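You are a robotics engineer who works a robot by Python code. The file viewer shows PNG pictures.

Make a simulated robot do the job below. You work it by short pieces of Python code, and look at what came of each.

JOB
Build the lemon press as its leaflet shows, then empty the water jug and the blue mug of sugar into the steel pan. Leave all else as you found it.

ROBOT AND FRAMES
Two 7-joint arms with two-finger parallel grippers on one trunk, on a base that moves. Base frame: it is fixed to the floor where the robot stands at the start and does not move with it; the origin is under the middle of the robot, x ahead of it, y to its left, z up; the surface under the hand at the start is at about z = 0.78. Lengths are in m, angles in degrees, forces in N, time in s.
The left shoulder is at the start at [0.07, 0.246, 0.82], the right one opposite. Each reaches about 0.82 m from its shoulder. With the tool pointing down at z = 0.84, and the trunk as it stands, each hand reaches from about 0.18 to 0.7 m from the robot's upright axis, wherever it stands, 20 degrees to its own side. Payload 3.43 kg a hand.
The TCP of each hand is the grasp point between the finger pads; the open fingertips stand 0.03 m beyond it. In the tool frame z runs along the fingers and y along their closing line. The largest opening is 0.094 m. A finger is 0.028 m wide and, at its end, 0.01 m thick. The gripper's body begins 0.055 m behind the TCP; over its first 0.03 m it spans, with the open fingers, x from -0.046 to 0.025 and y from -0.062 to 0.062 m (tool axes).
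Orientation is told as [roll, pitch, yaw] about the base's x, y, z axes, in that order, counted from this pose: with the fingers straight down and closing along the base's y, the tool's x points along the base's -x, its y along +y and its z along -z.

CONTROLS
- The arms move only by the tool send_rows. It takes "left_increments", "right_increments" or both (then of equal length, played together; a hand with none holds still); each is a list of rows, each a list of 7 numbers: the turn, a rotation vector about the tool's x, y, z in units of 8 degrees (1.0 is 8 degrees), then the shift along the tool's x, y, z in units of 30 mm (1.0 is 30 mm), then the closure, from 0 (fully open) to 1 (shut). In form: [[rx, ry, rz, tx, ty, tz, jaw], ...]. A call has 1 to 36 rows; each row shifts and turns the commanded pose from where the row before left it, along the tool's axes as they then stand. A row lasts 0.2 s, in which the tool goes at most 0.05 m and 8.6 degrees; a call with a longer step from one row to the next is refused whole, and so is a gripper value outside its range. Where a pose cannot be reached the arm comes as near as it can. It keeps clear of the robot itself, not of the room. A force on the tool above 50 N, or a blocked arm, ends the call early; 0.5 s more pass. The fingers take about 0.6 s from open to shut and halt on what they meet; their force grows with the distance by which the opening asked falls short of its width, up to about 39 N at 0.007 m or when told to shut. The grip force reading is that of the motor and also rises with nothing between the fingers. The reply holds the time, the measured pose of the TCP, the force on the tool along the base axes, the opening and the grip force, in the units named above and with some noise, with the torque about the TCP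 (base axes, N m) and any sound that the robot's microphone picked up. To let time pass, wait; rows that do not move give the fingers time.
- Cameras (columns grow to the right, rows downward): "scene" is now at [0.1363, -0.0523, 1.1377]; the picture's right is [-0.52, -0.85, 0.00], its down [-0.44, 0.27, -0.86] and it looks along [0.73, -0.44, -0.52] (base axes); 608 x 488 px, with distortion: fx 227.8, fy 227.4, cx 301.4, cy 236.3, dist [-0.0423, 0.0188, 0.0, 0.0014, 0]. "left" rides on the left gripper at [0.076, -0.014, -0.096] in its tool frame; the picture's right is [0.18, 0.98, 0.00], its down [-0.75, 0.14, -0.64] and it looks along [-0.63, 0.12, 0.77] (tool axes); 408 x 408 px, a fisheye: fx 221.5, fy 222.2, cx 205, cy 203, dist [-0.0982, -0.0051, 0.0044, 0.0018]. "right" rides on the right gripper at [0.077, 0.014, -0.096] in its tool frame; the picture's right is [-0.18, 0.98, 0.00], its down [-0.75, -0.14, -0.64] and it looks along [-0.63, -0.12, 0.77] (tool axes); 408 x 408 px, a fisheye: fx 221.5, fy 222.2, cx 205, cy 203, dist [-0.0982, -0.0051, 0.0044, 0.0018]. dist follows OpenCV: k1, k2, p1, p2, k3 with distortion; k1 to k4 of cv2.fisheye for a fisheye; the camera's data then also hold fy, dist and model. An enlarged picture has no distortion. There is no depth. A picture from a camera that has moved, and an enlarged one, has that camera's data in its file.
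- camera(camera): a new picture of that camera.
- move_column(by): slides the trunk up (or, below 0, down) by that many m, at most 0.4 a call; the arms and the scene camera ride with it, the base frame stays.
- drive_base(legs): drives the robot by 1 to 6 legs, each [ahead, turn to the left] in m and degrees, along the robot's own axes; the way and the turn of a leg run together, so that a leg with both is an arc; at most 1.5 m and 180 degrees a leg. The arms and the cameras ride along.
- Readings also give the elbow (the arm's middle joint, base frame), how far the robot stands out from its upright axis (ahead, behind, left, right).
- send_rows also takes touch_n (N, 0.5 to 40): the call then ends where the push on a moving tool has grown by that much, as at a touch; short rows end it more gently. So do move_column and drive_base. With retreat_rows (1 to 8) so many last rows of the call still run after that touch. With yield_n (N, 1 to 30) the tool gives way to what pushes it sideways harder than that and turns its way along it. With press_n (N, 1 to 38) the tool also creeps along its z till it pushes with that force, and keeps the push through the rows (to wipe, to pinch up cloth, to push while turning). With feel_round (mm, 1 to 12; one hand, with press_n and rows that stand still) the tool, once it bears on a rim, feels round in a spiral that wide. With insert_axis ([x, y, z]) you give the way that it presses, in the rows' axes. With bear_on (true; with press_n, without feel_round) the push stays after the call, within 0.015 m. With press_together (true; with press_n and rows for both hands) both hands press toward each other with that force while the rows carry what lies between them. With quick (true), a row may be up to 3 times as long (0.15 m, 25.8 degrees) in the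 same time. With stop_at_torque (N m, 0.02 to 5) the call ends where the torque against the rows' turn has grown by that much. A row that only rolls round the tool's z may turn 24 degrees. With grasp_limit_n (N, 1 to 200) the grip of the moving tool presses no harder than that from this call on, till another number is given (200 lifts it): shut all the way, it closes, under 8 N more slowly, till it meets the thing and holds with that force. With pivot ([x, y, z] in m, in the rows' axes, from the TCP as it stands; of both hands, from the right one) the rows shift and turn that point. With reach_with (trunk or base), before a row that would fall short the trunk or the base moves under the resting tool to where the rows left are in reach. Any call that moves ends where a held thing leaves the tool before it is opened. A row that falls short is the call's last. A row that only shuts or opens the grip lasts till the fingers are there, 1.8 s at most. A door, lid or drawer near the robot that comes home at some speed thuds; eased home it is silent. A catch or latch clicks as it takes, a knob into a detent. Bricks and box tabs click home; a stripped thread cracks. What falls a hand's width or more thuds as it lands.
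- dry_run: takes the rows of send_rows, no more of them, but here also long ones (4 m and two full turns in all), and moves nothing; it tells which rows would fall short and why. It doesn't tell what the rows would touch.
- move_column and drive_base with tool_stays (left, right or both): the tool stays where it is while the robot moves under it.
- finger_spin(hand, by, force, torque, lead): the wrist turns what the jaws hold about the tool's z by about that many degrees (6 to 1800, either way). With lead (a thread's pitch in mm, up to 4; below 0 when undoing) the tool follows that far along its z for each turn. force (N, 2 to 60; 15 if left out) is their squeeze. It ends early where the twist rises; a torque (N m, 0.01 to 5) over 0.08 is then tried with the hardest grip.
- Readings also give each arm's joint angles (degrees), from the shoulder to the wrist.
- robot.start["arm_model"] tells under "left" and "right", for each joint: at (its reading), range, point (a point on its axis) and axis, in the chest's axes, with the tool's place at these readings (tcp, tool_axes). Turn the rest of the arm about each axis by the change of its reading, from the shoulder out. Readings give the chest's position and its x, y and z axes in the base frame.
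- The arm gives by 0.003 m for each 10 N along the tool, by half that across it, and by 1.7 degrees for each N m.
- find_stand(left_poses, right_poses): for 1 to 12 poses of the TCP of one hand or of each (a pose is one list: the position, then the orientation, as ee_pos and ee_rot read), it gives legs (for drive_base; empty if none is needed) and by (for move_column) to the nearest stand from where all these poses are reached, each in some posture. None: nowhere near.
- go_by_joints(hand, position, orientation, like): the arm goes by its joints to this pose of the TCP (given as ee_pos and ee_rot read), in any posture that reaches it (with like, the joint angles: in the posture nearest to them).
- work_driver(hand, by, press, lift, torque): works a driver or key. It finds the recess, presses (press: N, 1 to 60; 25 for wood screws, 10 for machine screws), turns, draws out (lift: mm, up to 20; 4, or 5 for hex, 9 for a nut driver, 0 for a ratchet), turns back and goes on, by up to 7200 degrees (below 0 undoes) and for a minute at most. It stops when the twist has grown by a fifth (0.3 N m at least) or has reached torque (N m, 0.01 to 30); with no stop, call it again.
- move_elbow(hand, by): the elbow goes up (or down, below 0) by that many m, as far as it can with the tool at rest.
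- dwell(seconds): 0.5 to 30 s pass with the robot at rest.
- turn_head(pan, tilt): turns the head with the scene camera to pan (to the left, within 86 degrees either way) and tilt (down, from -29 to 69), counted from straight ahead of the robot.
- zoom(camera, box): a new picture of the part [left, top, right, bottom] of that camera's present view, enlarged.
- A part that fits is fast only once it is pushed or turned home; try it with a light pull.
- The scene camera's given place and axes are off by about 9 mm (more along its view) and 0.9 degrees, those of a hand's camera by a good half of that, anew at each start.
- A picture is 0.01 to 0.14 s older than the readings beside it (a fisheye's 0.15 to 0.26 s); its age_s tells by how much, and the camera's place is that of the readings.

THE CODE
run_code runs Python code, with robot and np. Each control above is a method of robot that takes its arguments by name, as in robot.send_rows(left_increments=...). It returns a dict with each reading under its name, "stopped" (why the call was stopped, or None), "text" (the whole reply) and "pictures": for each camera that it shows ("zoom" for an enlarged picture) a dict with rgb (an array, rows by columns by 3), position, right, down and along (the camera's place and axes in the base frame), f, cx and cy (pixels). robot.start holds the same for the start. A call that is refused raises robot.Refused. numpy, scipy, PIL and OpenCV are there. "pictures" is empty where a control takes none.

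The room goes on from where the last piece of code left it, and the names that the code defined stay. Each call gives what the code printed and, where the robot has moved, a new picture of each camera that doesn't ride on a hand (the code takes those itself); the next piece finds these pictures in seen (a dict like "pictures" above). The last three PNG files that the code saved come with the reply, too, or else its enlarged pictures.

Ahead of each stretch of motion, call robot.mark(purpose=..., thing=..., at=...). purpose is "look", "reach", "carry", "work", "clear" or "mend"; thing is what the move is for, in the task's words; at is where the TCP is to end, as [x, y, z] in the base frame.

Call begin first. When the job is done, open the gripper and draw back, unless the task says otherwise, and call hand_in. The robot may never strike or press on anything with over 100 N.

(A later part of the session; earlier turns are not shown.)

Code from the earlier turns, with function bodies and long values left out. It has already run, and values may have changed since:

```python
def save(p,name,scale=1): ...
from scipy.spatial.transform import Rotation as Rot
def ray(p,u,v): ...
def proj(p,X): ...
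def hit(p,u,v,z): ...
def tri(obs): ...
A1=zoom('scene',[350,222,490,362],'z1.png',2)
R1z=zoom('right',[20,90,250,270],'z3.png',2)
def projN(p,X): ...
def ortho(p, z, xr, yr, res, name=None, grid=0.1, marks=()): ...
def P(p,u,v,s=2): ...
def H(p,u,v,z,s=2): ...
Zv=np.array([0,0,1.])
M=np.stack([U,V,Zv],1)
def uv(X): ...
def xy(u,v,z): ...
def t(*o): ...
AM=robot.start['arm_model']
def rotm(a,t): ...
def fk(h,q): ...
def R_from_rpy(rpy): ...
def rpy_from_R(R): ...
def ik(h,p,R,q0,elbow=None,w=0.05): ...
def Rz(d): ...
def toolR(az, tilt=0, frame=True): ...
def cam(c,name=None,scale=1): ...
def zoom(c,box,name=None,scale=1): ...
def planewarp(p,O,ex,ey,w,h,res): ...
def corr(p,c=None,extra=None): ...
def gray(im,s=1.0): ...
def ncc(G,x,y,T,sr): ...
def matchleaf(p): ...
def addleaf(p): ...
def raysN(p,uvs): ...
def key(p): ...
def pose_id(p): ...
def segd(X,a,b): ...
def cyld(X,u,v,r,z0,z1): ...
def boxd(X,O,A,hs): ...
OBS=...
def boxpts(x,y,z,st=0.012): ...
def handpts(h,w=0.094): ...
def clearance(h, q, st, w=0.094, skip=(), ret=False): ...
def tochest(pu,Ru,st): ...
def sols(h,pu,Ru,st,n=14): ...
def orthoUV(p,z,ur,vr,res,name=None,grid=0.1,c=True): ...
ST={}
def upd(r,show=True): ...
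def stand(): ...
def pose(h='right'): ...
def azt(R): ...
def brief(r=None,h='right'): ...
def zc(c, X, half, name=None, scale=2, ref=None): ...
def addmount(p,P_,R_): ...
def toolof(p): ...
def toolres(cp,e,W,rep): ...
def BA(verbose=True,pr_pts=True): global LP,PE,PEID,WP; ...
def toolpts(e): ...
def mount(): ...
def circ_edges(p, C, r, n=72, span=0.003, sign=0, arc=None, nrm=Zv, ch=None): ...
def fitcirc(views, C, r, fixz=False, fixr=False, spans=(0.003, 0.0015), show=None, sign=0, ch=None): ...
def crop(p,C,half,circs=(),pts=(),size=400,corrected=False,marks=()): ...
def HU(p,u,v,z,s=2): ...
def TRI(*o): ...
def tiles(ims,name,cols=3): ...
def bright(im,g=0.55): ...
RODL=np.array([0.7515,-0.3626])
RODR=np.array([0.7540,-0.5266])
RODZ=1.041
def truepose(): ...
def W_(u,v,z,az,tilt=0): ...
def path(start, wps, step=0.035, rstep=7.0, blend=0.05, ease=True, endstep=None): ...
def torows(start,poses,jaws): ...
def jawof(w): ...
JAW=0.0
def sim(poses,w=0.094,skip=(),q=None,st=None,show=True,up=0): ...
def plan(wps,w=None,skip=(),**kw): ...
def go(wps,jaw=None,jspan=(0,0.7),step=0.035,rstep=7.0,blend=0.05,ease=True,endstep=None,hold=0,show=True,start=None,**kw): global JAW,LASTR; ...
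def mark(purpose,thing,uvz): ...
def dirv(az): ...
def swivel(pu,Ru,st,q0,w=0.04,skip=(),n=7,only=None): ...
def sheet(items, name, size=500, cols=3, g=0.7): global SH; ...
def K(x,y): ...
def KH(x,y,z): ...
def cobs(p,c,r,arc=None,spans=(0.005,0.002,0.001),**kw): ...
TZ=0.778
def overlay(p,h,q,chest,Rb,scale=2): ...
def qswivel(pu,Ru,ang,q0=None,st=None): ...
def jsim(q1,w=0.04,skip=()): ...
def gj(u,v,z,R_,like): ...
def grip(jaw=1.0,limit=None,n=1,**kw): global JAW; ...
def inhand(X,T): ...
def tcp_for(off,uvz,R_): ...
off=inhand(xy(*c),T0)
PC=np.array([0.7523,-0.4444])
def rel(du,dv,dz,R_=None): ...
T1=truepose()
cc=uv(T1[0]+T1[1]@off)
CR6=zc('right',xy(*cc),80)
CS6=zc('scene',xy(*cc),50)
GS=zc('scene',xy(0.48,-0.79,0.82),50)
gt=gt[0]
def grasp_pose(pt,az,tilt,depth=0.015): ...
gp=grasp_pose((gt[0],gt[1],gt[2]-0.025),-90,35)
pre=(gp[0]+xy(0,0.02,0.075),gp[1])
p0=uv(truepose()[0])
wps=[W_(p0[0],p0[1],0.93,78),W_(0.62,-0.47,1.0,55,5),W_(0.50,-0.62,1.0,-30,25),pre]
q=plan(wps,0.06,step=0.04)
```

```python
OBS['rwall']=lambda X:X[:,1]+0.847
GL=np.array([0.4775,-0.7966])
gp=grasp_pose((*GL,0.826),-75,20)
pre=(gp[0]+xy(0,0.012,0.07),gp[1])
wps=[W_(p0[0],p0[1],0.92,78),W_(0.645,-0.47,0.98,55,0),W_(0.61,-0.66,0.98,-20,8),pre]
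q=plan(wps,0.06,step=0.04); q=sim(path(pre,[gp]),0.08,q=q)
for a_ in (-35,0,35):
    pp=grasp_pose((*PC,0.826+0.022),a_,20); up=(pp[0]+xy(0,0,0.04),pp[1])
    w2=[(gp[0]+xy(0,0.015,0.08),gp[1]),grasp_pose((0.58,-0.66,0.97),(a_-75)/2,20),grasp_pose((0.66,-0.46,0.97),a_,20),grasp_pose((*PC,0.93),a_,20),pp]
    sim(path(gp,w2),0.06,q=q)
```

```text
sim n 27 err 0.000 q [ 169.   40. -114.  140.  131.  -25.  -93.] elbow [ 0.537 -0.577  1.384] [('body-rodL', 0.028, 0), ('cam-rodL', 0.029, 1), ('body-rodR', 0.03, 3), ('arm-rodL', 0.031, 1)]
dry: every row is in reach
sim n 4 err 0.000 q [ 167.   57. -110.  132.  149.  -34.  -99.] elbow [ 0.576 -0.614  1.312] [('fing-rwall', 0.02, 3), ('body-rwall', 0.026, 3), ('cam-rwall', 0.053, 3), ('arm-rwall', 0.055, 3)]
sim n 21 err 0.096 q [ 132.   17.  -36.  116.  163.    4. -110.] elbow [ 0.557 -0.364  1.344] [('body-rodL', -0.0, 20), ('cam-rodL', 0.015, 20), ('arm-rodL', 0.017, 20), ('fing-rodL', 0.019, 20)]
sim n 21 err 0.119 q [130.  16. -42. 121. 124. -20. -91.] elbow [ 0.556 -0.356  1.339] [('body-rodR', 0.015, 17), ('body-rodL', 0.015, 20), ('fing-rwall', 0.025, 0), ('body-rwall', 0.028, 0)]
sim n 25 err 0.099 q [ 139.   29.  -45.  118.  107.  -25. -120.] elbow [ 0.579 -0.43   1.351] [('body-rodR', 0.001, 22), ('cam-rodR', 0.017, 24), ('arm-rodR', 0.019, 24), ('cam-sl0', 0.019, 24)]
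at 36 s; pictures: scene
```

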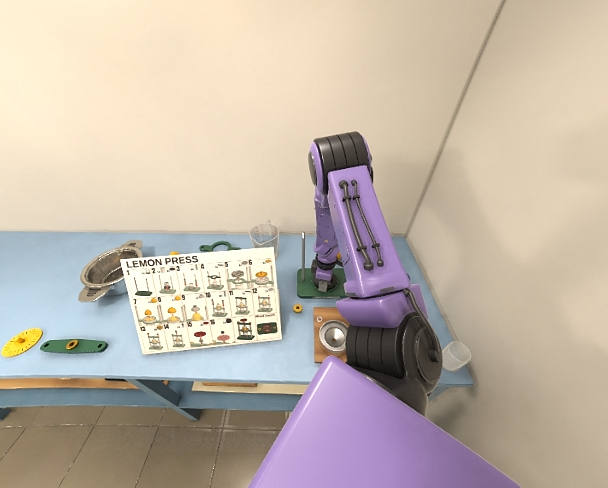

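```python
sp=TRI(P(A1,870,630),P(R1z,407,186)); print('spindle',sp)
fu=TRI(P(A1,617,729),P(R1z,535,209)); print('funnel',fu)
OBS['spindle']=lambda X: np.minimum(cyld(X,sp[0][0],sp[0][1],0.005,TZ,sp[0][2]),cyld(X,sp[0][0],sp[0][1],0.016,TZ,sp[0][2]-0.018))
OBS['funnel']=lambda X: cyld(X,fu[0][0],fu[0][1],0.048,TZ,fu[0][2])
def turned(h,z=None):
    s=stand(); return (s[0],s[1],h,z or s[3])
for h_ in (25,35):
    st=turned(h_); print('heading',h_)
    a0=W_(p0[0],p0[1],0.836,78)
    q,e=ik('right',*tochest(uv(a0[0]),M.T@a0[1],st),ST['right_joint angles'])
    q=sim(path(a0,wps+[gp]),0.08,q=q,st=st)
    pp=grasp_pose((*PC,0.826+0.022),0,20)
    w2=[(gp[0]+xy(0,0.015,0.08),gp[1]),grasp_pose((0.58,-0.66,0.97),-40,20),grasp_pose((0.66,-0.445,0.97),0,20),grasp_pose((*PC,0.93),0,20),pp]
    q=sim(path(gp,w2),0.06,q=q,st=st)
    sg=grasp_pose((0.612,-0.5145,0.872),20,42)
    q=sim(path(pp,[(pp[0]+xy(-0.04,0,0.1),pp[1]),(sg[0]+xy(0,0,0.06),sg[1]),sg]),0.04,q=q,st=st,skip=('sl0',))
    q=sim(path(sg,[(sg[0]+xy(0,0,0.1),sg[1]),grasp_pose((0.70,-0.42,1.15),20,42),grasp_pose((*RODL,1.14),20,42),grasp_pose((*RODL,0.885),20,42)]),0.02,q=q,st=st,skip=('sl0','rodL'))
```

```text
spindle (array([ 0.5231, -0.5718,  0.8827]), array([0.0004, 0.0004]))
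funnel (array([ 0.5247, -0.4601,  0.836 ]), array([0.0006, 0.0006]))
heading 25
sim n 29 err 0.035 q [166.  47. -57. 139.  32.  37. -19.] elbow [ 0.425 -0.782  1.348] [('arm-rwall', 0.005, 28), ('fing-rwall', 0.02, 28), ('body-rwall', 0.026, 28), ('body-rodL', 0.028, 0)]
sim n 21 err 0.063 q [ 125.   14.    6.   97.  106.   22. -107.] elbow [ 0.528 -0.556  1.317] [('body-rodR', 0.015, 18), ('body-rodL', 0.015, 20), ('arm-rwall', 0.016, 0), ('fing-rwall', 0.023, 2)]
sim n 11 err 0.143 q [ 136.   17.  -11.  144.  164.  -59. -172.] elbow [ 0.503 -0.59   1.36 ] [('body-rodL', 0.015, 0), ('body-rodR', 0.017, 0), ('fing-funnel', 0.027, 10), ('fing-sl1', 0.038, 8)]
sim n 21 err 0.121 q [126.  16.  15. 107.  27.  33. -55.] elbow [ 0.527 -0.564  1.32 ] [('fing-funnel', 0.033, 0), ('body-leaflet', 0.035, 16), ('cam-spindle', 0.04, 0), ('body-sl1', 0.041, 0)]
heading 35
sim n 29 err 0.053 q [170.  47. -77. 139.  13.  30.   1.] elbow [ 0.468 -0.734  1.354] [('fing-rwall', 0.015, 25), ('body-rwall', 0.024, 25), ('body-rodL', 0.028, 0), ('cam-rodL', 0.029, 1)]
sim n 21 err 0.105 q [128.   5. -16. 107.  27.  -4.  -2.] elbow [ 0.524 -0.455  1.337] [('fing-rwall', 0.013, 2), ('body-rodR', 0.015, 18), ('body-rodL', 0.015, 20), ('body-rwall', 0.022, 2)]
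sim n 11 err 0.116 q [146.  37. -26. 144. -29.  62. -38.] elbow [ 0.533 -0.634  1.349] [('fing-sl1', 0.003, 10), ('cam-spindle', 0.005, 10), ('body-rodL', 0.015, 0), ('body-rodR', 0.017, 0)]
sim n 21 err 0.177 q [ 131.   36.    9.  116. -138.  -42.  139.] elbow [ 0.563 -0.589  1.315] [('cam-spindle', 0.009, 0), ('fing-rodR', 0.016, 2), ('fing-sl1', 0.027, 0), ('body-leaflet', 0.035, 16)]
at 36 s; pictures: none, as the robot has not moved
```

```python
def dry(wps,start=None):
    s=start or truepose()[:2]; rows=torows(s,wps,[JAW]*len(wps)); t_=robot.dry_run(right_increments=rows)['text']; print('dry:',t_); return t_
for tl in (20,10):
    gp=grasp_pose((*GL,0.826),-75,tl); pre=(gp[0]+xy(0,0.012,0.07),gp[1])
    wps=[W_(p0[0],p0[1],0.92,78),W_(0.645,-0.47,0.98,55,0),W_(0.61,-0.66,0.98,-20,8),pre]
    pp=grasp_pose((*PC,0.826+0.022),0,tl)
    w2=[(gp[0]+xy(0,0.015,0.08),gp[1]),grasp_pose((0.61,-0.68,0.96),-40,tl),grasp_pose((0.68,-0.445,0.96),0,tl),grasp_pose((*PC,0.93),0,tl),pp]
    sg=grasp_pose((0.612,-0.5145,0.872),20,42)
    w3=[(pp[0]+xy(-0.03,0,0.09),pp[1]),(sg[0]+xy(0,0,0.05),sg[1]),sg]
    w4=[(sg[0]+xy(0,0,0.05),sg[1]),grasp_pose((0.69,-0.44,0.98),20,42),grasp_pose((0.71,-0.40,1.14),20,42),grasp_pose((*RODL,1.14),20,42),grasp_pose((*RODL,0.885),20,42)]
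    dry(wps+[gp]+w2+w3+w4)
    print([ (round(c[0],3),c[1],c[2]) for c in clearance('right',sols('right',uv(gp[0]),M.T@gp[1],stand())[0],stand(),0.08) if c[1]!='arm'][:3])
```

```text
dry: right hand would fall short: row 7, 8, 9, 10, 12, 13, 14, 15, 16, 17, 18 (row 7: joint 4 at its end (1 is at the shoulder); short by 0.133 m and 27.0 degrees; another posture of the arm reaches the last pose; with reach_with the robot looks for a place from which the rows are in reach)
[(np.float64(0.02), 'fing', 'rwall'), (np.float64(0.026), 'body', 'rwall'), (np.float64(0.053), 'cam', 'rwall')]
dry: right hand would fall short: row 12, 13, 14, 15, 16, 17, 18 (row 12: joint 4 at its end (1 is at the shoulder); short by 0.083 m and 22.0 degrees; another posture of the arm reaches the last pose; with reach_with the robot looks for a place from which the rows are in reach)
[(np.float64(0.011), 'body', 'rwall'), (np.float64(0.022), 'fing', 'rwall'), (np.float64(0.029), 'cam', 'rwall')]
at 36 s; pictures: scene
```

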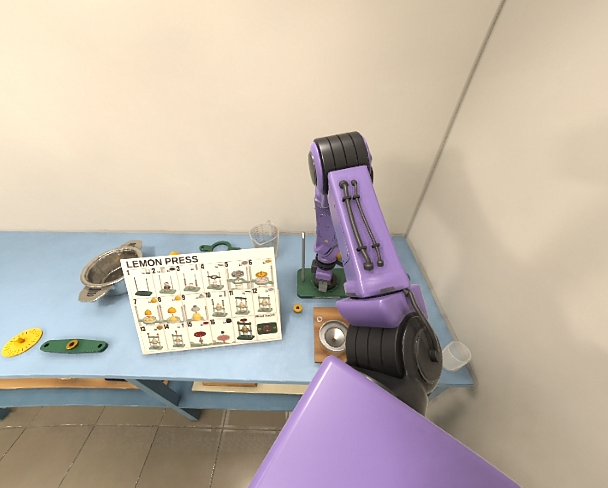

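```python
mark('clear','the black coaster ring',(p0[0],p0[1],0.91))
grip(jawof(0.035))
upd(robot.move_column(by=0.07))
for tl,a_ in ((20,-80),(14,-85)):
    gp=grasp_pose((*GL,0.826),a_,tl); pre=(gp[0]+xy(0,0.012,0.07),gp[1])
    wps=[W_(0.66,-0.45,0.96,65,0),W_(0.62,-0.66,0.97,-20,6),pre]
    pp=grasp_pose((*PC,0.826+0.022),0,tl)
    w2=[(gp[0]+xy(0,0.012,0.07),gp[1]),grasp_pose((0.55,-0.77,0.955),-60,tl),grasp_pose((0.66,-0.66,0.96),-30,tl),grasp_pose((0.68,-0.445,0.96),0,tl),grasp_pose((*PC,0.93),0,tl),pp]
    dry(wps+[gp]+w2)
    q=sim(path(truepose()[:2],wps+[gp]),0.08); sim(path(gp,w2),0.06,q=q)
```

```text
t 36.1 uvz [ 0.7163 -0.4342  0.835 ] az,tilt,roll [78.2  0.3  0. ] F [ 0.6  0.2 -0.3] T [-0.03  0.01 -0.01] w 0.0353 g 0.1
   q [135.4, 30.0, -36.0, 111.8, 29.6, -20.9, -85.4] elbow [ 0.589 -0.42   1.333] stand [ 0.107 -0.405 55.904  1.18 ]
   > right joints allow a turn about the tool's z of: [280.0, -160.0]
t 37.5 uvz [ 0.7164 -0.4347  0.9042] az,tilt,roll [78.2  0.3  0. ] F [ 0.4 -0.1  0.6] T [ 0.02 -0.02 -0.01] w 0.0353 g 0.1
   q [135.4, 29.9, -36.0, 111.8, 29.8, -21.0, -85.4] elbow [ 0.588 -0.422  1.404] stand [ 0.106 -0.405 55.896  1.248]
dry: every row is in reach
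sim n 27 err 0.000 q [ 162.   71. -100.  123.  161.  -35.  -99.] elbow [ 0.593 -0.631  1.314] [('fing-sl3', 0.023, 18), ('fing-rwall', 0.024, 26), ('body-rwall', 0.028, 26), ('body-rodL', 0.034, 0)]
sim n 22 err 0.000 q [ 120.   24.  -34.  113.  146.  -21. -113.] elbow [ 0.592 -0.364  1.354] [('body-rodR', 0.015, 18), ('body-rodL', 0.015, 21), ('fing-rwall', 0.028, 0), ('body-rwall', 0.03, 0)]
dry: every row is in reach
sim n 28 err 0.000 q [ 170.   70. -109.  120.  142.  -29.  -82.] elbow [ 0.584 -0.639  1.323] [('body-rwall', 0.021, 27), ('fing-sl3', 0.023, 19), ('fing-rwall', 0.029, 27), ('body-rodL', 0.034, 0)]
sim n 22 err 0.000 q [123.  29. -34. 110. 115. -12. -92.] elbow [ 0.6   -0.391  1.362] [('body-rodR', 0.015, 18), ('body-rodL', 0.015, 21), ('body-rwall', 0.024, 0), ('fing-rwall', 0.032, 0)]
at 38 s; pictures: scene
```

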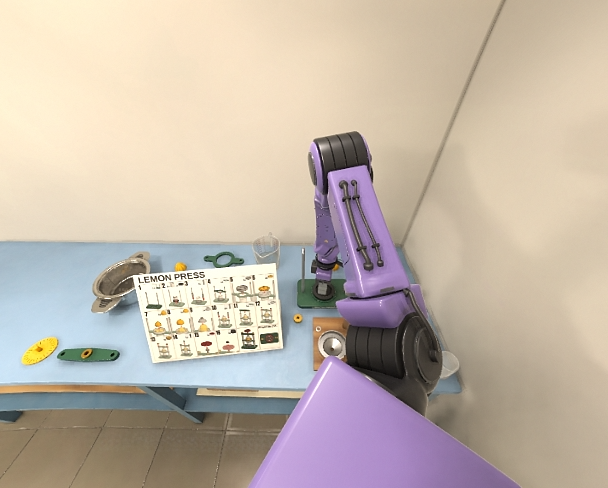

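```python
tl,a_=20,-80
gp=grasp_pose((*GL,0.826),a_,tl); pre=(gp[0]+xy(0,0.012,0.075),gp[1])
wps=[W_(0.66,-0.45,0.975,65,0),W_(0.625,-0.67,0.985,-20,6),W_(0.53,-0.765,0.97,-62,15),pre]
dry(wps)
mark('reach','the glass',uv(gp[0]))
go(wps,jaw=jawof(0.082),jspan=(0.4,0.9),step=0.04,rstep=8)
a=cam('right','z1.png',2)
GR=zc('right',xy(*GL,0.84),70)
sheet([(GR,(*GL,0.84),0.06,[(*GL,0.848,0.029),(*GL,TZ,0.029)])],'z2.png',700,1,g=1)
```

```text
dry: every row is in reach
t 42.9 uvz [ 0.4753 -0.7767  0.9181] az,tilt,roll [-80.3  20.1   0.1] F [-0.   0.6 -0.3] T [0.02 0.01 0.02] w 0.0814 g 0.1
   q [148.4, 56.2, -95.2, 134.7, 146.5, -37.3, -81.8] elbow [ 0.601 -0.57   1.367] stand [ 0.106 -0.404 55.896  1.25 ]
   > right joints allow a turn about the tool's z of: [270.0, -160.0]
   true [ 0.4758 -0.779   0.9173] [-80.29  20.1   -0.03] miss mm [-0.8  0.5  2.2]
at 43 s; pictures: scene, z1.png, z2.png
```

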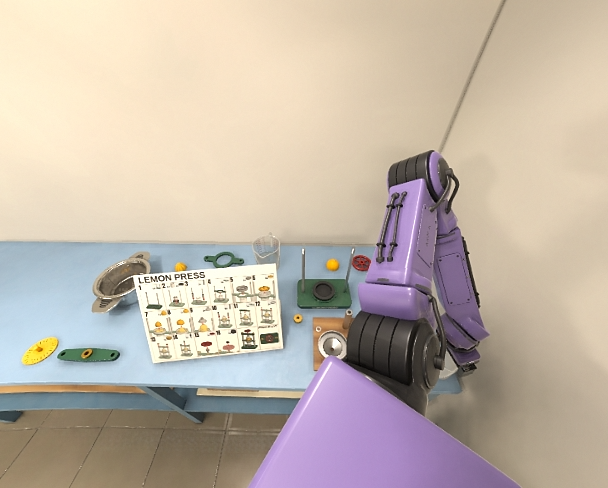

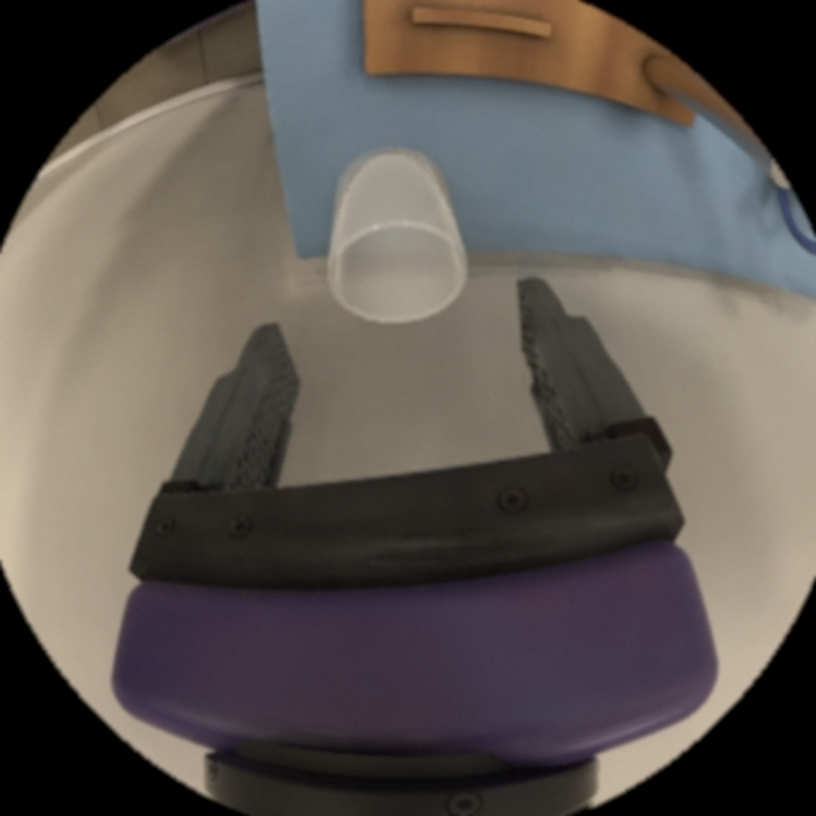

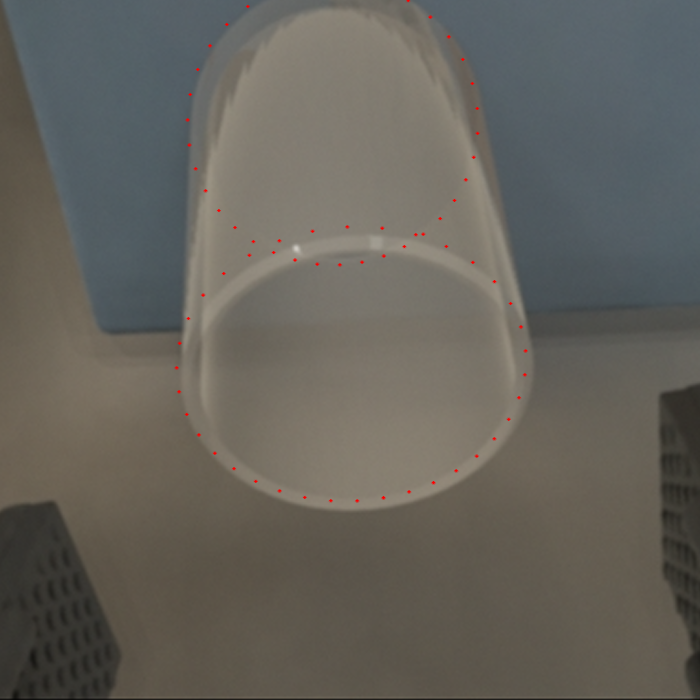

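```python
GL=np.array([0.4783,-0.7975]); gp=grasp_pose((*GL,0.826),a_,tl)
go([(gp[0]+xy(0,0.002,0.04),gp[1]),gp],step=0.025)
grip(1.0,20)
T0=truepose()
GR=zc('right',xy(*GL,0.83),100)
sheet([(GR,(*GL,0.83),0.06,[(*GL,0.849,0.029),(*GL,TZ,0.029)])],'z2.png',700,1,g=1)
```

```text
t 44.8 uvz [ 0.4784 -0.7908  0.8383] az,tilt,roll [-79.6  20.    0.1] F [-0.6  0.3  0. ] T [ 0.03 -0.02 -0.01] w 0.0814 g 0.1
   q [144.5, 71.6, -85.7, 122.5, 159.2, -38.0, -90.9] elbow [ 0.608 -0.612  1.299] stand [ 0.106 -0.404 55.896  1.25 ]
   > right joints allow a turn about the tool's z of: [270.0, -140.0]
   true [ 0.4794 -0.7919  0.8385] [-79.71  19.95   0.12] miss mm [ 2.   0.5 -1.6]
t 45.9 uvz [ 0.4785 -0.7908  0.8378] az,tilt,roll [-79.6  20.    0. ] F [-0.7 -0.1 -0.1] T [-0.01 -0.03  0.  ] w 0.0601 g 14.6
   q [144.5, 71.6, -85.6, 122.4, 159.2, -37.9, -91.0] elbow [ 0.608 -0.612  1.299] stand [ 0.106 -0.404 55.896  1.25 ]
   > right joints allow a turn about the tool's z of: [270.0, -140.0]
at 46 s; pictures: scene, z2.png
```

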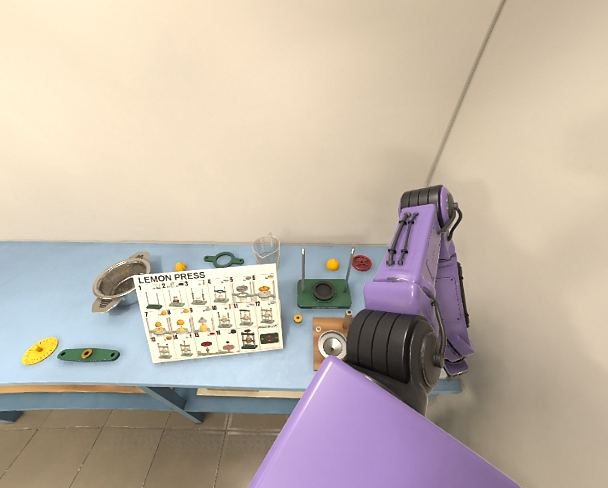

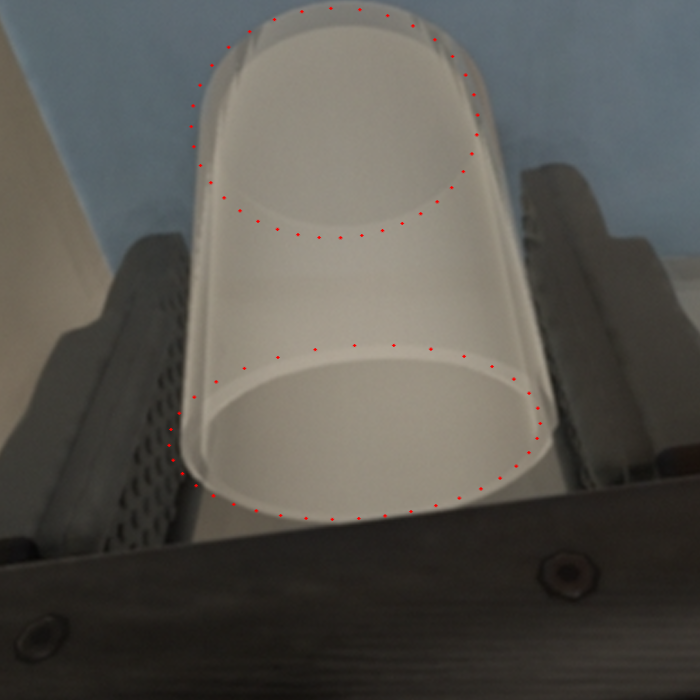

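```python
offG=inhand(xy(0.4800,-0.7973,TZ),T0); print(offG); offG[1]=0
axG=T0[1].T@Zv
CS7=zc('scene',xy(*PC,0.81),50); RT7=zc('scene',xy(0.753,-0.445,1.03),50)
c,r=fitcirc([(CS7,[(275,85)])],(*PC,0.8105),0.044,fixz=True,spans=(0.002,0.001))
sheet([(CS7,c,0.07,[(*c,r),(*c,0.032)]),(RT7,(0.753,-0.445,1.03),0.11,[(*RODL,RODZ,0.005),(*RODR,RODZ,0.005)])],'z1.png',700,2)
def upright(ax,az,tl):
    # tool orientation near (az,tl) that makes the held axis vertical
    R_=toolR(az,tl); a=R_@ax; w=np.cross(a,Zv); return Rot.from_rotvec(w/max(np.linalg.norm(w),1e-9)*np.arcsin(np.linalg.norm(w))).as_matrix()@R_
GB=lambda u,v,z,az: tcp_for(offG,(u,v,z),upright(axG,az,20))
w2=[GB(0.482,-0.785,0.86,-80),GB(0.55,-0.765,0.925,-60),GB(0.655,-0.66,0.925,-30),GB(0.675,-0.445,0.915,0),GB(*PC,0.88,0),GB(*PC,0.825,0)]
plan(w2,0.06)
```

```text
[ 0.0155 -0.0006  0.0583]
circle [ 0.7521 -0.4426  0.8105] dia 0.0885 n [6] med mm 0.04 inl 1.00
sim n 22 err 0.000 q [120.  18. -38. 116. 136. -25. -97.] elbow [ 0.575 -0.338  1.364] [('body-rodR', 0.015, 19), ('body-rodL', 0.015, 21), ('fing-rwall', 0.027, 0), ('body-rwall', 0.03, 0)]
dry: every row is in reach
at 46 s; pictures: scene, z1.png
```

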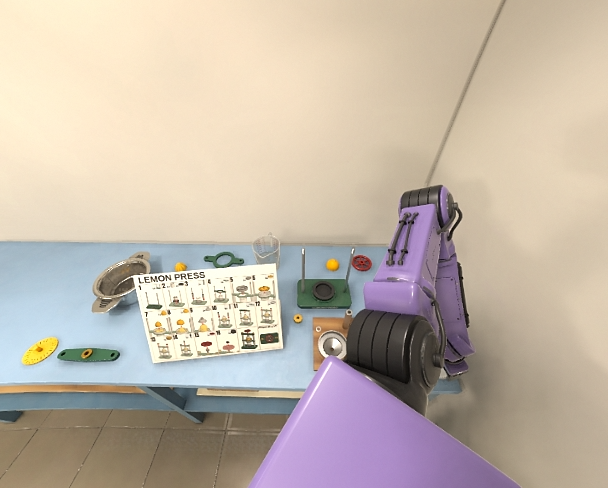

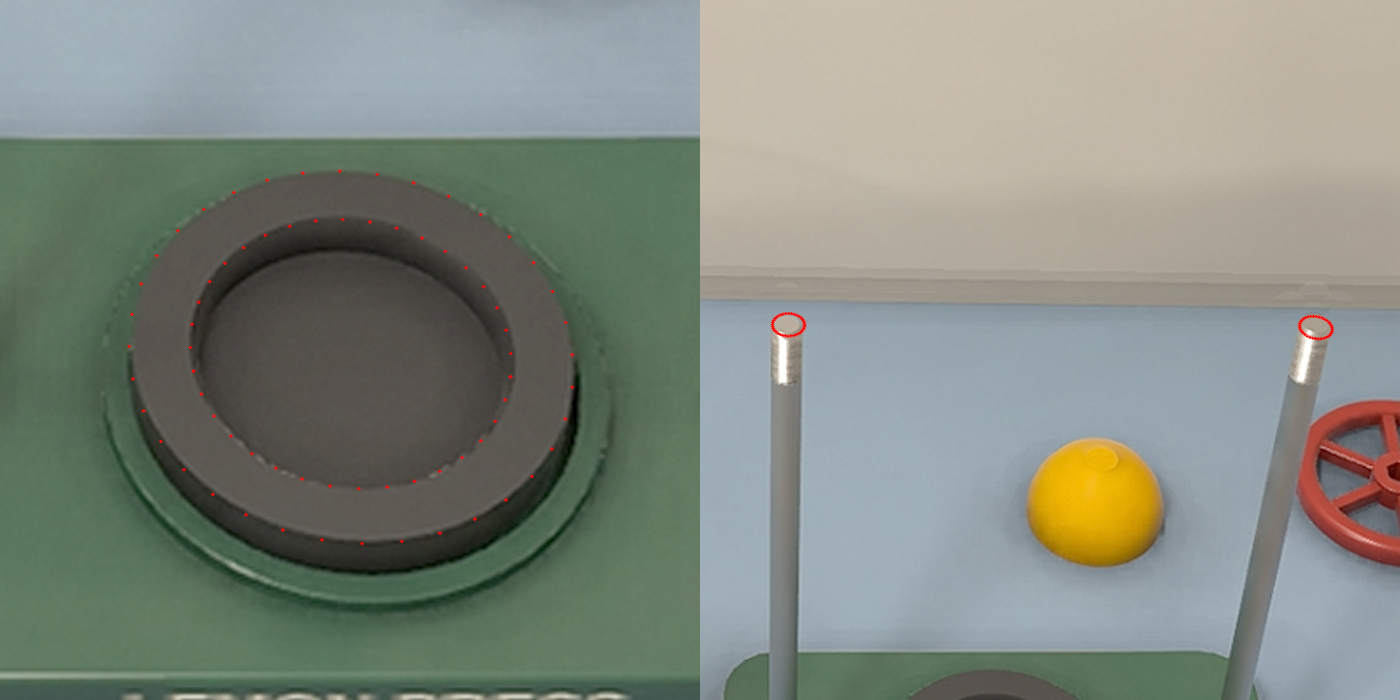

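```python
CC=np.array([0.7521,-0.4430])
w2[-2]=GB(*CC,0.875,0); w2[-1]=GB(*CC,0.825,0)
mark('carry','the glass',uv(GB(*CC,0.80,0)[0]))
go(w2,step=0.035,blend=0.03)
T1=truepose(); gb=uv(T1[0]+T1[1]@offG); print(gb, uv(T1[1]@axG))
a=zc('right',xy(*gb),75); b=zc('scene',xy(*gb),50)
cs=[(*gb,0.029),(*CC,0.8105,0.032),(*CC,0.8105,0.044),(gb[0],gb[1],gb[2]+0.071,0.029)]
sheet([(a,gb,0.06,cs),(b,gb,0.06,cs)],'z1.png',700,2)
```

```text
t 50.9 uvz [ 0.7451 -0.443   0.8852] az,tilt,roll [ 0.  20.   0.3] F [0.5 0.3 0. ] T [ 0.01 -0.04  0.  ] w 0.0602 g 18.4
   q [119.7, 17.1, -37.9, 116.3, 136.4, -24.8, -96.9] elbow [ 0.574 -0.338  1.367] stand [ 0.107 -0.404 55.896  1.251]
   > right joints allow a turn about the tool's z of: [310.0, -150.0]
   true [ 0.747  -0.4442  0.8856] [-0.11 19.92  0.26] miss mm [ 0.2 -1.1  0.6]
[ 0.7523 -0.4439  0.8256] [ 0.0005 -0.0033  1.    ]
at 51 s; pictures: scene, z1.png
```

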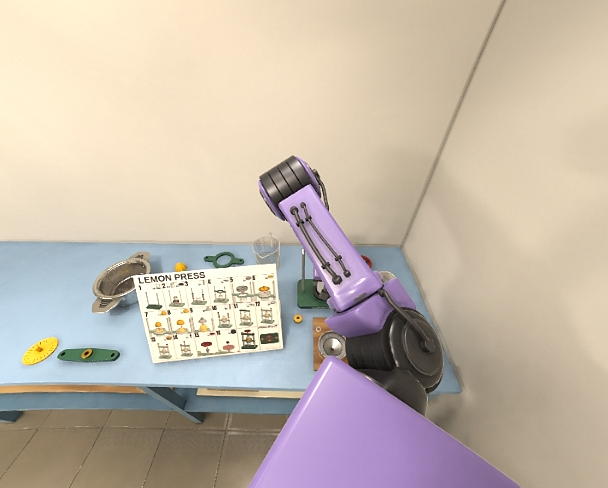

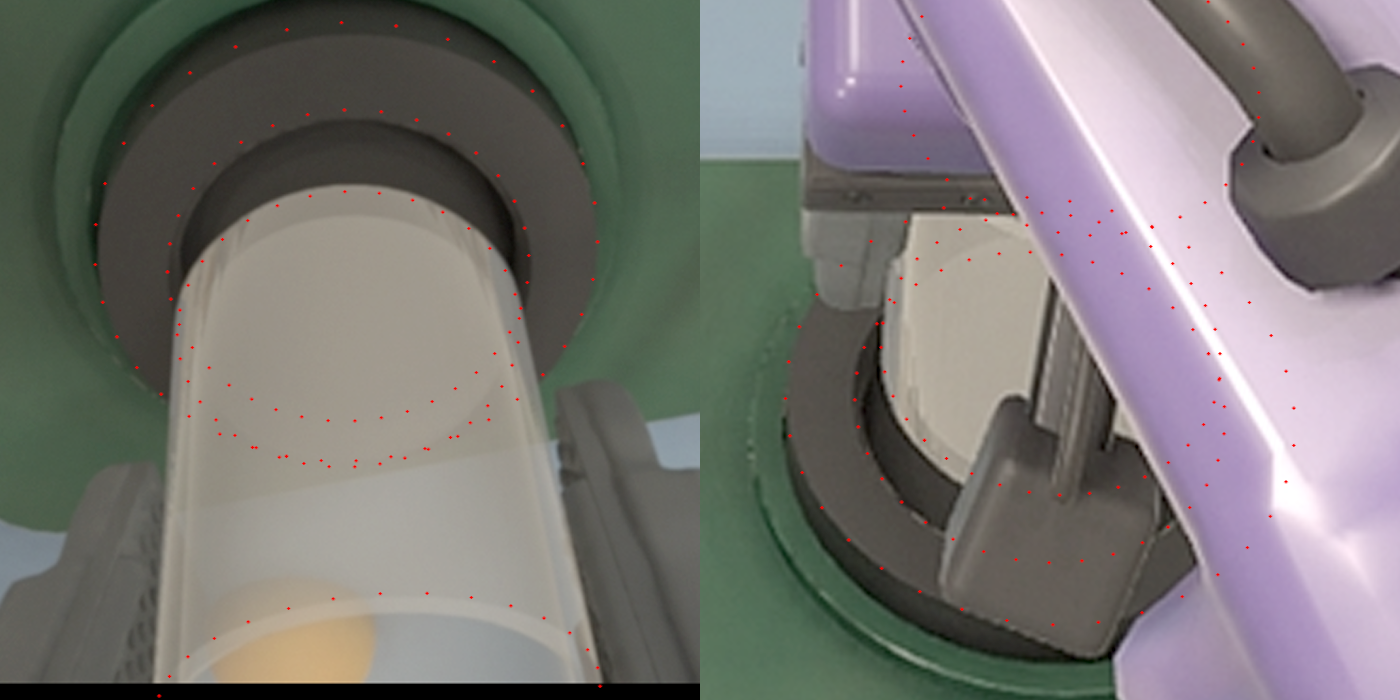

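```python
go([rel(0.002,0.0003,-0.008),rel(0.002,0.0003,-0.031)],step=0.005,ease=False,touch_n=4)
T1=truepose(); gb=uv(T1[0]+T1[1]@offG); print(gb, uv(T1[1]@axG))
a=zc('right',xy(*gb),75); b=zc('scene',xy(*gb),50)
sheet([(a,gb,0.06),(b,gb,0.06)],'z1.png',700,2)
```

```text
t 52.9 uvz [ 0.7472 -0.4423  0.8616] az,tilt,roll [ 0.  20.   0.3] F [0.2 0.2 0.1] T [-0.02  0.    0.03] w 0.0602 g 18.9
   q [114.4, 17.2, -36.2, 113.3, 140.1, -26.6, -97.0] elbow [ 0.58  -0.328  1.341] stand [ 0.106 -0.404 55.896  1.251]
   STOPPED: stopped in row 7 (right hand): the force on the tool changed by as much as was asked; the commanded pose now lies on the row's line, as far along as the tool got
   > right joints allow a turn about the tool's z of: [310.0, -150.0]
   > stopped in row 7 (right hand): the force on the tool changed by as much as was asked; the commanded pose now lies on the row's line, as far along as the tool got
   true [ 0.7486 -0.4426  0.8613] [-0.11 20.    0.14] miss mm [-0.4  1.2  6.7]
[ 0.754  -0.4425  0.8013] [-0.0009 -0.0012  1.    ]
at 53 s; pictures: scene, z1.png
```

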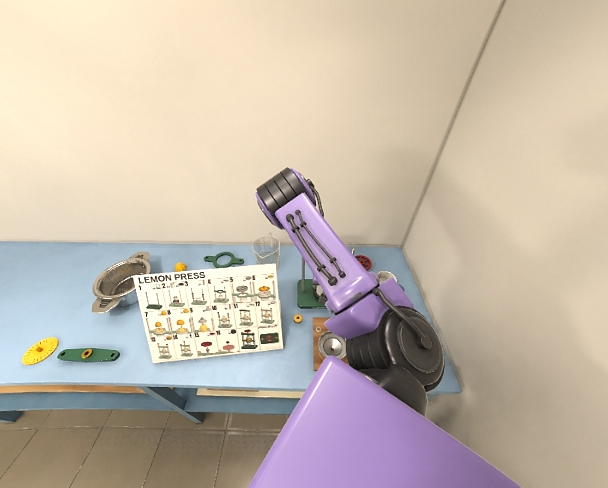

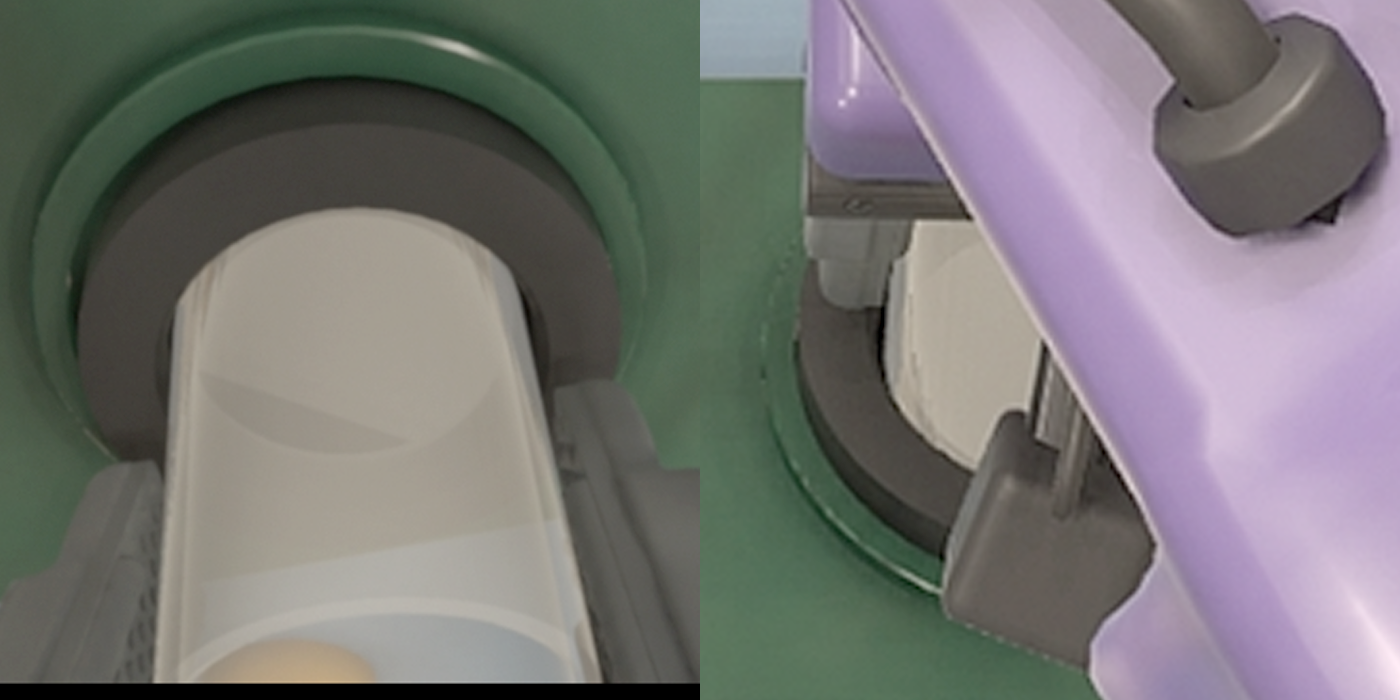

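```python
mark('clear','the glass',(0.70,-0.445,0.95))
grip(jawof(0.075))
OBS['glass']=lambda X: cyld(X,*CC,0.03,TZ,0.873)
s0=truepose()[:2]
def sleeve_seq(su,sv,rod,az,tl=42,az2=None):
    az2=az if az2 is None else az2
    sg=grasp_pose((su,sv,0.872),az,tl)
    G=lambda u,v,z,a: grasp_pose((u,v,z),a,tl)
    return [(sg[0]+xy(0,0,0.055),sg[1]),sg],[G(su+0.002,sv,0.93,az),G(0.69,rod[1]-0.035,1.03,az2),G(0.72,rod[1]-0.012,1.14,az2),G(*rod,1.14,az2)],[G(*rod,0.885,az2)]
w3=[(s0[0]+xy(-0.015,0,0.06),s0[1]),(s0[0]+xy(-0.08,-0.005,0.085),toolR(5,28))]
for az_ in (20,0):
    A,B,C=sleeve_seq(0.612,-0.5145,RODL,az_,42,20)
    dry(w3+A+B+C)
    q=sim(path(s0,w3+A),0.05,skip=('sl0','glass')); sim(path(A[-1],B+C),0.02,q=q,skip=('sl0','rodL'))
```

```text
t 53.4 uvz [ 0.7475 -0.4423  0.8613] az,tilt,roll [ 0.  20.   0.3] F [-0.6  0.2 -0.5] T [ 0.    0.02 -0.02] w 0.0752 g 0.1
   q [114.3, 17.3, -36.1, 113.3, 140.1, -26.6, -97.0] elbow [ 0.58  -0.328  1.341] stand [ 0.107 -0.404 55.896  1.251]
   > right joints allow a turn about the tool's z of: [310.0, -150.0]
dry: right hand would fall short: row 3, 4, 5, 6, 7, 8, 9 (row 3: joint 4, 5 at its end (1 is at the shoulder); short by 0.088 m and 19.0 degrees; another posture of the arm reaches the last pose; with reach_with the robot looks for a place from which the rows are in reach)
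sim n 10 err 0.084 q [ 151.   64.  -63.  140.  164.  -78. -172.] elbow [ 0.61  -0.585  1.335] [('fing-sl1', 0.01, 8), ('body-rodL', 0.013, 0), ('body-rodR', 0.017, 0), ('fing-funnel', 0.031, 9)]
sim n 20 err 0.142 q [ 128.   33.  -25.  125.  164.  -53. -164.] elbow [ 0.602 -0.409  1.374] [('body-leaflet', 0.008, 19), ('fing-sl1', 0.024, 0), ('fing-leafstand', 0.033, 19), ('cam-spindle', 0.038, 0)]
dry: right hand would fall short: row 3, 4, 5, 6, 7, 8, 9 (row 3: joint 4, 5 at its end (1 is at the shoulder); short by 0.087 m and 13.0 degrees; another posture of the arm reaches the last pose; with reach_with the robot looks for a place from which the rows are in reach)
sim n 10 err 0.190 q [ 170.   70.  -75.  144.  164.  -84. -172.] elbow [ 0.594 -0.625  1.322] [('body-rodL', 0.013, 0), ('body-rodR', 0.017, 0), ('fing-rodL', 0.035, 0), ('fing-rodR', 0.039, 1)]
sim n 20 err 0.209 q [ 128.   33.  -25.  125.  164.  -53. -164.] elbow [ 0.602 -0.409  1.374] [('body-leaflet', 0.008, 19), ('fing-leafstand', 0.033, 19), ('fing-leaflet', 0.045, 19), ('body-sl1', 0.048, 0)]
at 53 s; pictures: scene
```

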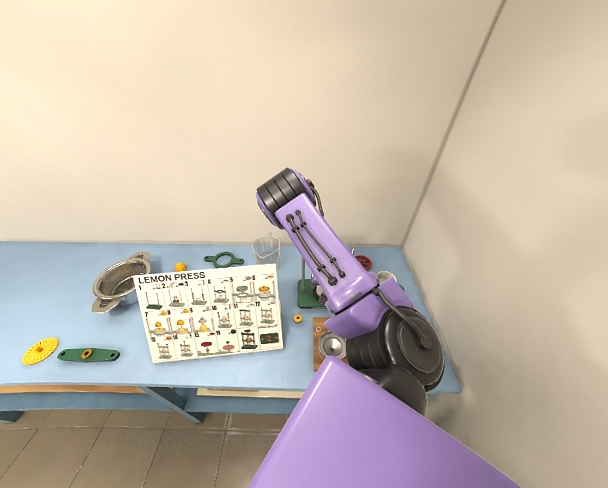

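```python
LOq=np.array(AM['right']['range'])[:,0]; HIq=np.array(AM['right']['range'])[:,1]
def swiv(q):
    pts=fk('right',q)[2]; a=pts[5]-pts[1]; a/=np.linalg.norm(a); up=Zv-a*(a@Zv); up/=np.linalg.norm(up); rt=np.cross(a,up); e=pts[3]-pts[1]
    return np.degrees(np.arctan2(e@rt,e@up))
def postures(pose_,st,angs=(0,30,60,90),n=10):
    out=[]
    for q0 in sols('right',uv(pose_[0]),M.T@pose_[1],st,n):
        for a in angs:
            q,e=qswivel(uv(pose_[0]),M.T@pose_[1],a,q0,st)
            if e<0.001 and abs(swiv(q)-a)<12 and not any(np.abs(q-o).max()<25 for o in out): out.append(q)
    return out
def ev(poses,q,st,w=0.03,skip=()):
    m6=999;ml=(999,0);cl=(9,);em=0;sws=[]
    for i,(P_,R_) in enumerate(poses):
        q,e=ik('right',*tochest(uv(P_),M.T@R_,st),q); em=max(em,e); m6=min(m6,abs(q[5])); mm=np.minimum(q-LOq,HIq-q); ml=min(ml,(round(mm.min()),int(mm.argmin())+1))
        if i%2==0 or i==len(poses)-1: cl=min(cl,clearance('right',q,st,w,skip)[0])
        sws.append(swiv(q))
    return 'err %.3f q6min %d lim %s clr %.3f %s-%s sw %d..%d'%(em,m6,ml,cl[0],cl[1],cl[2],min(sws),max(sws)),q
def survey(seq,st,w=0.03,skip=(),angs=(0,30,60,90)):
    ps=path(seq[0],seq[1:],step=0.045,rstep=8,ease=False,blend=0.02); res=[]
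    for q in postures(seq[0],st,angs):
        s,q2=ev(ps,q,st,w,skip); print('   sw %4d'%swiv(q),q.round(),s); res.append(q)
    return res
A,B,C=sleeve_seq(0.612,-0.5145,RODL,25,42,42)
for st in [(0.075,-0.28,25,1.25),(0.075,-0.28,25,1.12),(0.04,-0.28,25,1.12)]:
    print(st); survey(A+B+C,st,skip=('sl0','rodL'),angs=(-30,20,60,90))
```

```text
(0.075, -0.28, 25, 1.25)
   sw   20 [-24. 131. 141. 131. -49.  36. -31.] err 0.393 q6min 1 lim (0, 2) clr 0.001 fing-sl1 sw 17..89
   sw   60 [  47.  111.   89.  131.    7.   24. -109.] err 0.043 q6min 18 lim (0, 3) clr 0.009 fing-sl1 sw 59..94
   sw   89 [ 106.  124.   44.  131.   32.   39. -163.] err 0.037 q6min 14 lim (0, 7) clr 0.009 fing-sl1 sw 60..91
   sw  -30 [123.  10. -37. 131. -64.  72.   2.] err 0.000 q6min 48 lim (11, 2) clr 0.009 fing-sl1 sw -30..-21
   sw   96 [ -66.   51. -140.  131. -124.  -44.   32.] err 0.117 q6min 11 lim (0, 1) clr 0.008 fing-sl1 sw 58..95
   sw   59 [  46.  111.   90.  131. -161.  -24.   84.] err 0.000 q6min 25 lim (0, 5) clr 0.009 fing-sl1 sw 65..95
   sw   89 [ 106.  124.   44.  131. -127.  -39.   37.] err 0.000 q6min 18 lim (13, 4) clr 0.009 fing-sl1 sw 67..91
   sw   19 [156.  49. -39. 131. -49.  36. -31.] err 0.013 q6min 0 lim (0, 1) clr 0.009 fing-sl1 sw 20..38
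(0.075, -0.28, 25, 1.12)
   sw   28 [  9. 147. 131. 141. 136. -10. 172.] err 0.069 q6min 1 lim (0, 3) clr 0.009 fing-sl1 sw 23..116
   sw   84 [  83.  126.   86.  141.   57.   48. -169.] err 0.066 q6min 19 lim (0, 3) clr 0.009 fing-sl1 sw 56..101
   sw  -30 [ 145.   -6.  -49.  141.  132.  -66. -119.] err 0.000 q6min 53 lim (3, 2) clr 0.009 fing-sl1 sw -32..-28
(0.04, -0.28, 25, 1.12)
   sw   31 [  7. 142. 135. 134. -33.   6. -26.] err 0.121 q6min 1 lim (0, 3) clr 0.009 fing-sl1 sw 29..121
   sw   83 [  81.  119.   88.  134.   58.   47. -168.] err 0.077 q6min 22 lim (0, 3) clr 0.009 fing-sl1 sw 59..99
   sw  -29 [143.  -5. -48. 134. -84.  63.  30.] err 0.000 q6min 52 lim (5, 2) clr 0.009 fing-sl1 sw -35..-28
   sw    9 [170.  23. -42. 134. -78.  25.  22.] err 0.000 q6min 19 lim (0, 1) clr 0.009 fing-sl1 sw -14..11
   sw   60 [  39.  125.  119.  134.   66.   25. -150.] err 0.077 q6min 22 lim (0, 3) clr 0.009 fing-sl1 sw 58..99
   sw   29 [  5. 143. 136. 134. 137.  -7. 171.] err 0.119 q6min 1 lim (0, 3) clr 0.009 fing-sl1 sw 25..119
at 53 s; pictures: none, as the robot has not moved
```

```python
wps=[(s0[0]+xy(-0.01,0,0.06),s0[1]),W_(0.70,-0.445,1.13,0,15)]
plan(wps,0.075,skip=('glass',))
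mark('clear','the glass',(0.70,-0.445,1.13))
go(wps)
def legs_to(u,v,h,back=False):
    s=stand(); d=np.array([u-s[0],v-s[1]]); a=np.degrees(np.arctan2(d[1],d[0]))+(180 if back else 0); wrap=lambda x:(x+180)%360-180
    return [[0,float(wrap(a-s[2]))],[float(np.linalg.norm(d)*(-1 if back else 1)),0],[0,float(wrap(h-a))]]
lg=legs_to(0.07,-0.28,25); print(lg)
mark('reach','the first steel sleeve',(0.56,-0.62,1.13))
upd(robot.drive_base(legs=lg))
upd(robot.turn_head(pan=-40,tilt=42),False)
```

```text
sim n 10 err 0.067 q [ 170.    4.  -48.  133.  164.   33. -172.] elbow [ 0.424 -0.451  1.53 ] [('body-rodL', 0.013, 0), ('body-rodR', 0.017, 0), ('fing-rodL', 0.023, 2), ('fing-rodR', 0.026, 0)]
dry: every row is in reach
t 56.4 uvz [ 0.6998 -0.4441  1.1301] az,tilt,roll [-0.1 14.9 -0.2] F [ 0.5 -0.   0.2] T [ 0.   -0.01  0.03] w 0.0752 g 0.1
   q [150.2, -16.2, -61.0, 132.2, 66.0, -48.6, -22.9] elbow [ 0.391 -0.324  1.493] stand [ 0.107 -0.404 55.896  1.251]
   > right joints allow a turn about the tool's z of: [30.0, -170.0]
   true [ 0.7001 -0.4457  1.1307] [ 0.03 14.85 -0.  ] miss mm [ 0.1 -0.7  0.7]
[[0, 50.66468201585235], [0.12929959300457697, 0], [0, -81.56094883193236]]
t 63.9 uvz [ 0.5545 -0.6237  1.1296] az,tilt,roll [-31.5  14.8   0. ] F [-0.8  0.4  0.7] T [0.01 0.   0.  ] w 0.0752 g 0.0
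   q [150.3, -16.1, -61.0, 132.2, 65.7, -48.6, -22.7] elbow [ 0.352 -0.364  1.492] stand [ 0.071 -0.28  24.337  1.251]
at 65 s; pictures: scene
```

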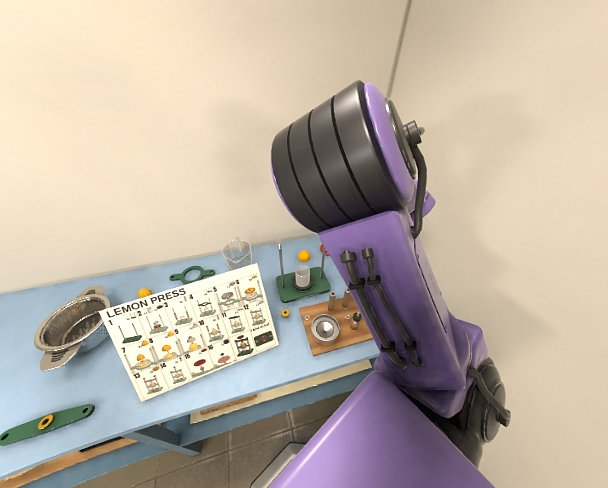

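```python
Z8=zoom('scene',[95,258,285,405]); print(addleaf(Z8))
TS8=zc('scene',xy(0.58,-0.52,0.83),50); PS8=zc('scene',xy(0.753,-0.445,0.9),55)
R8=cam('right','z2.png',2); TR8=zc('right',xy(0.611,-0.60,0.86),70)
SL=[(0.6125,-0.5146),(0.6103,-0.5698),(0.6079,-0.6242),(0.6092,-0.6826)]
cs=[(*s,0.89,0.011) for s in SL]+[(*s,0.785,0.011) for s in SL]
sheet([(TS8,(0.57,-0.52,0.83),0.13,cs),(TR8,(0.611,-0.60,0.86),0.13,cs)],'z1.png',750,2)
```

```text
140
at 65 s; pictures: z2.png, z1.png
```

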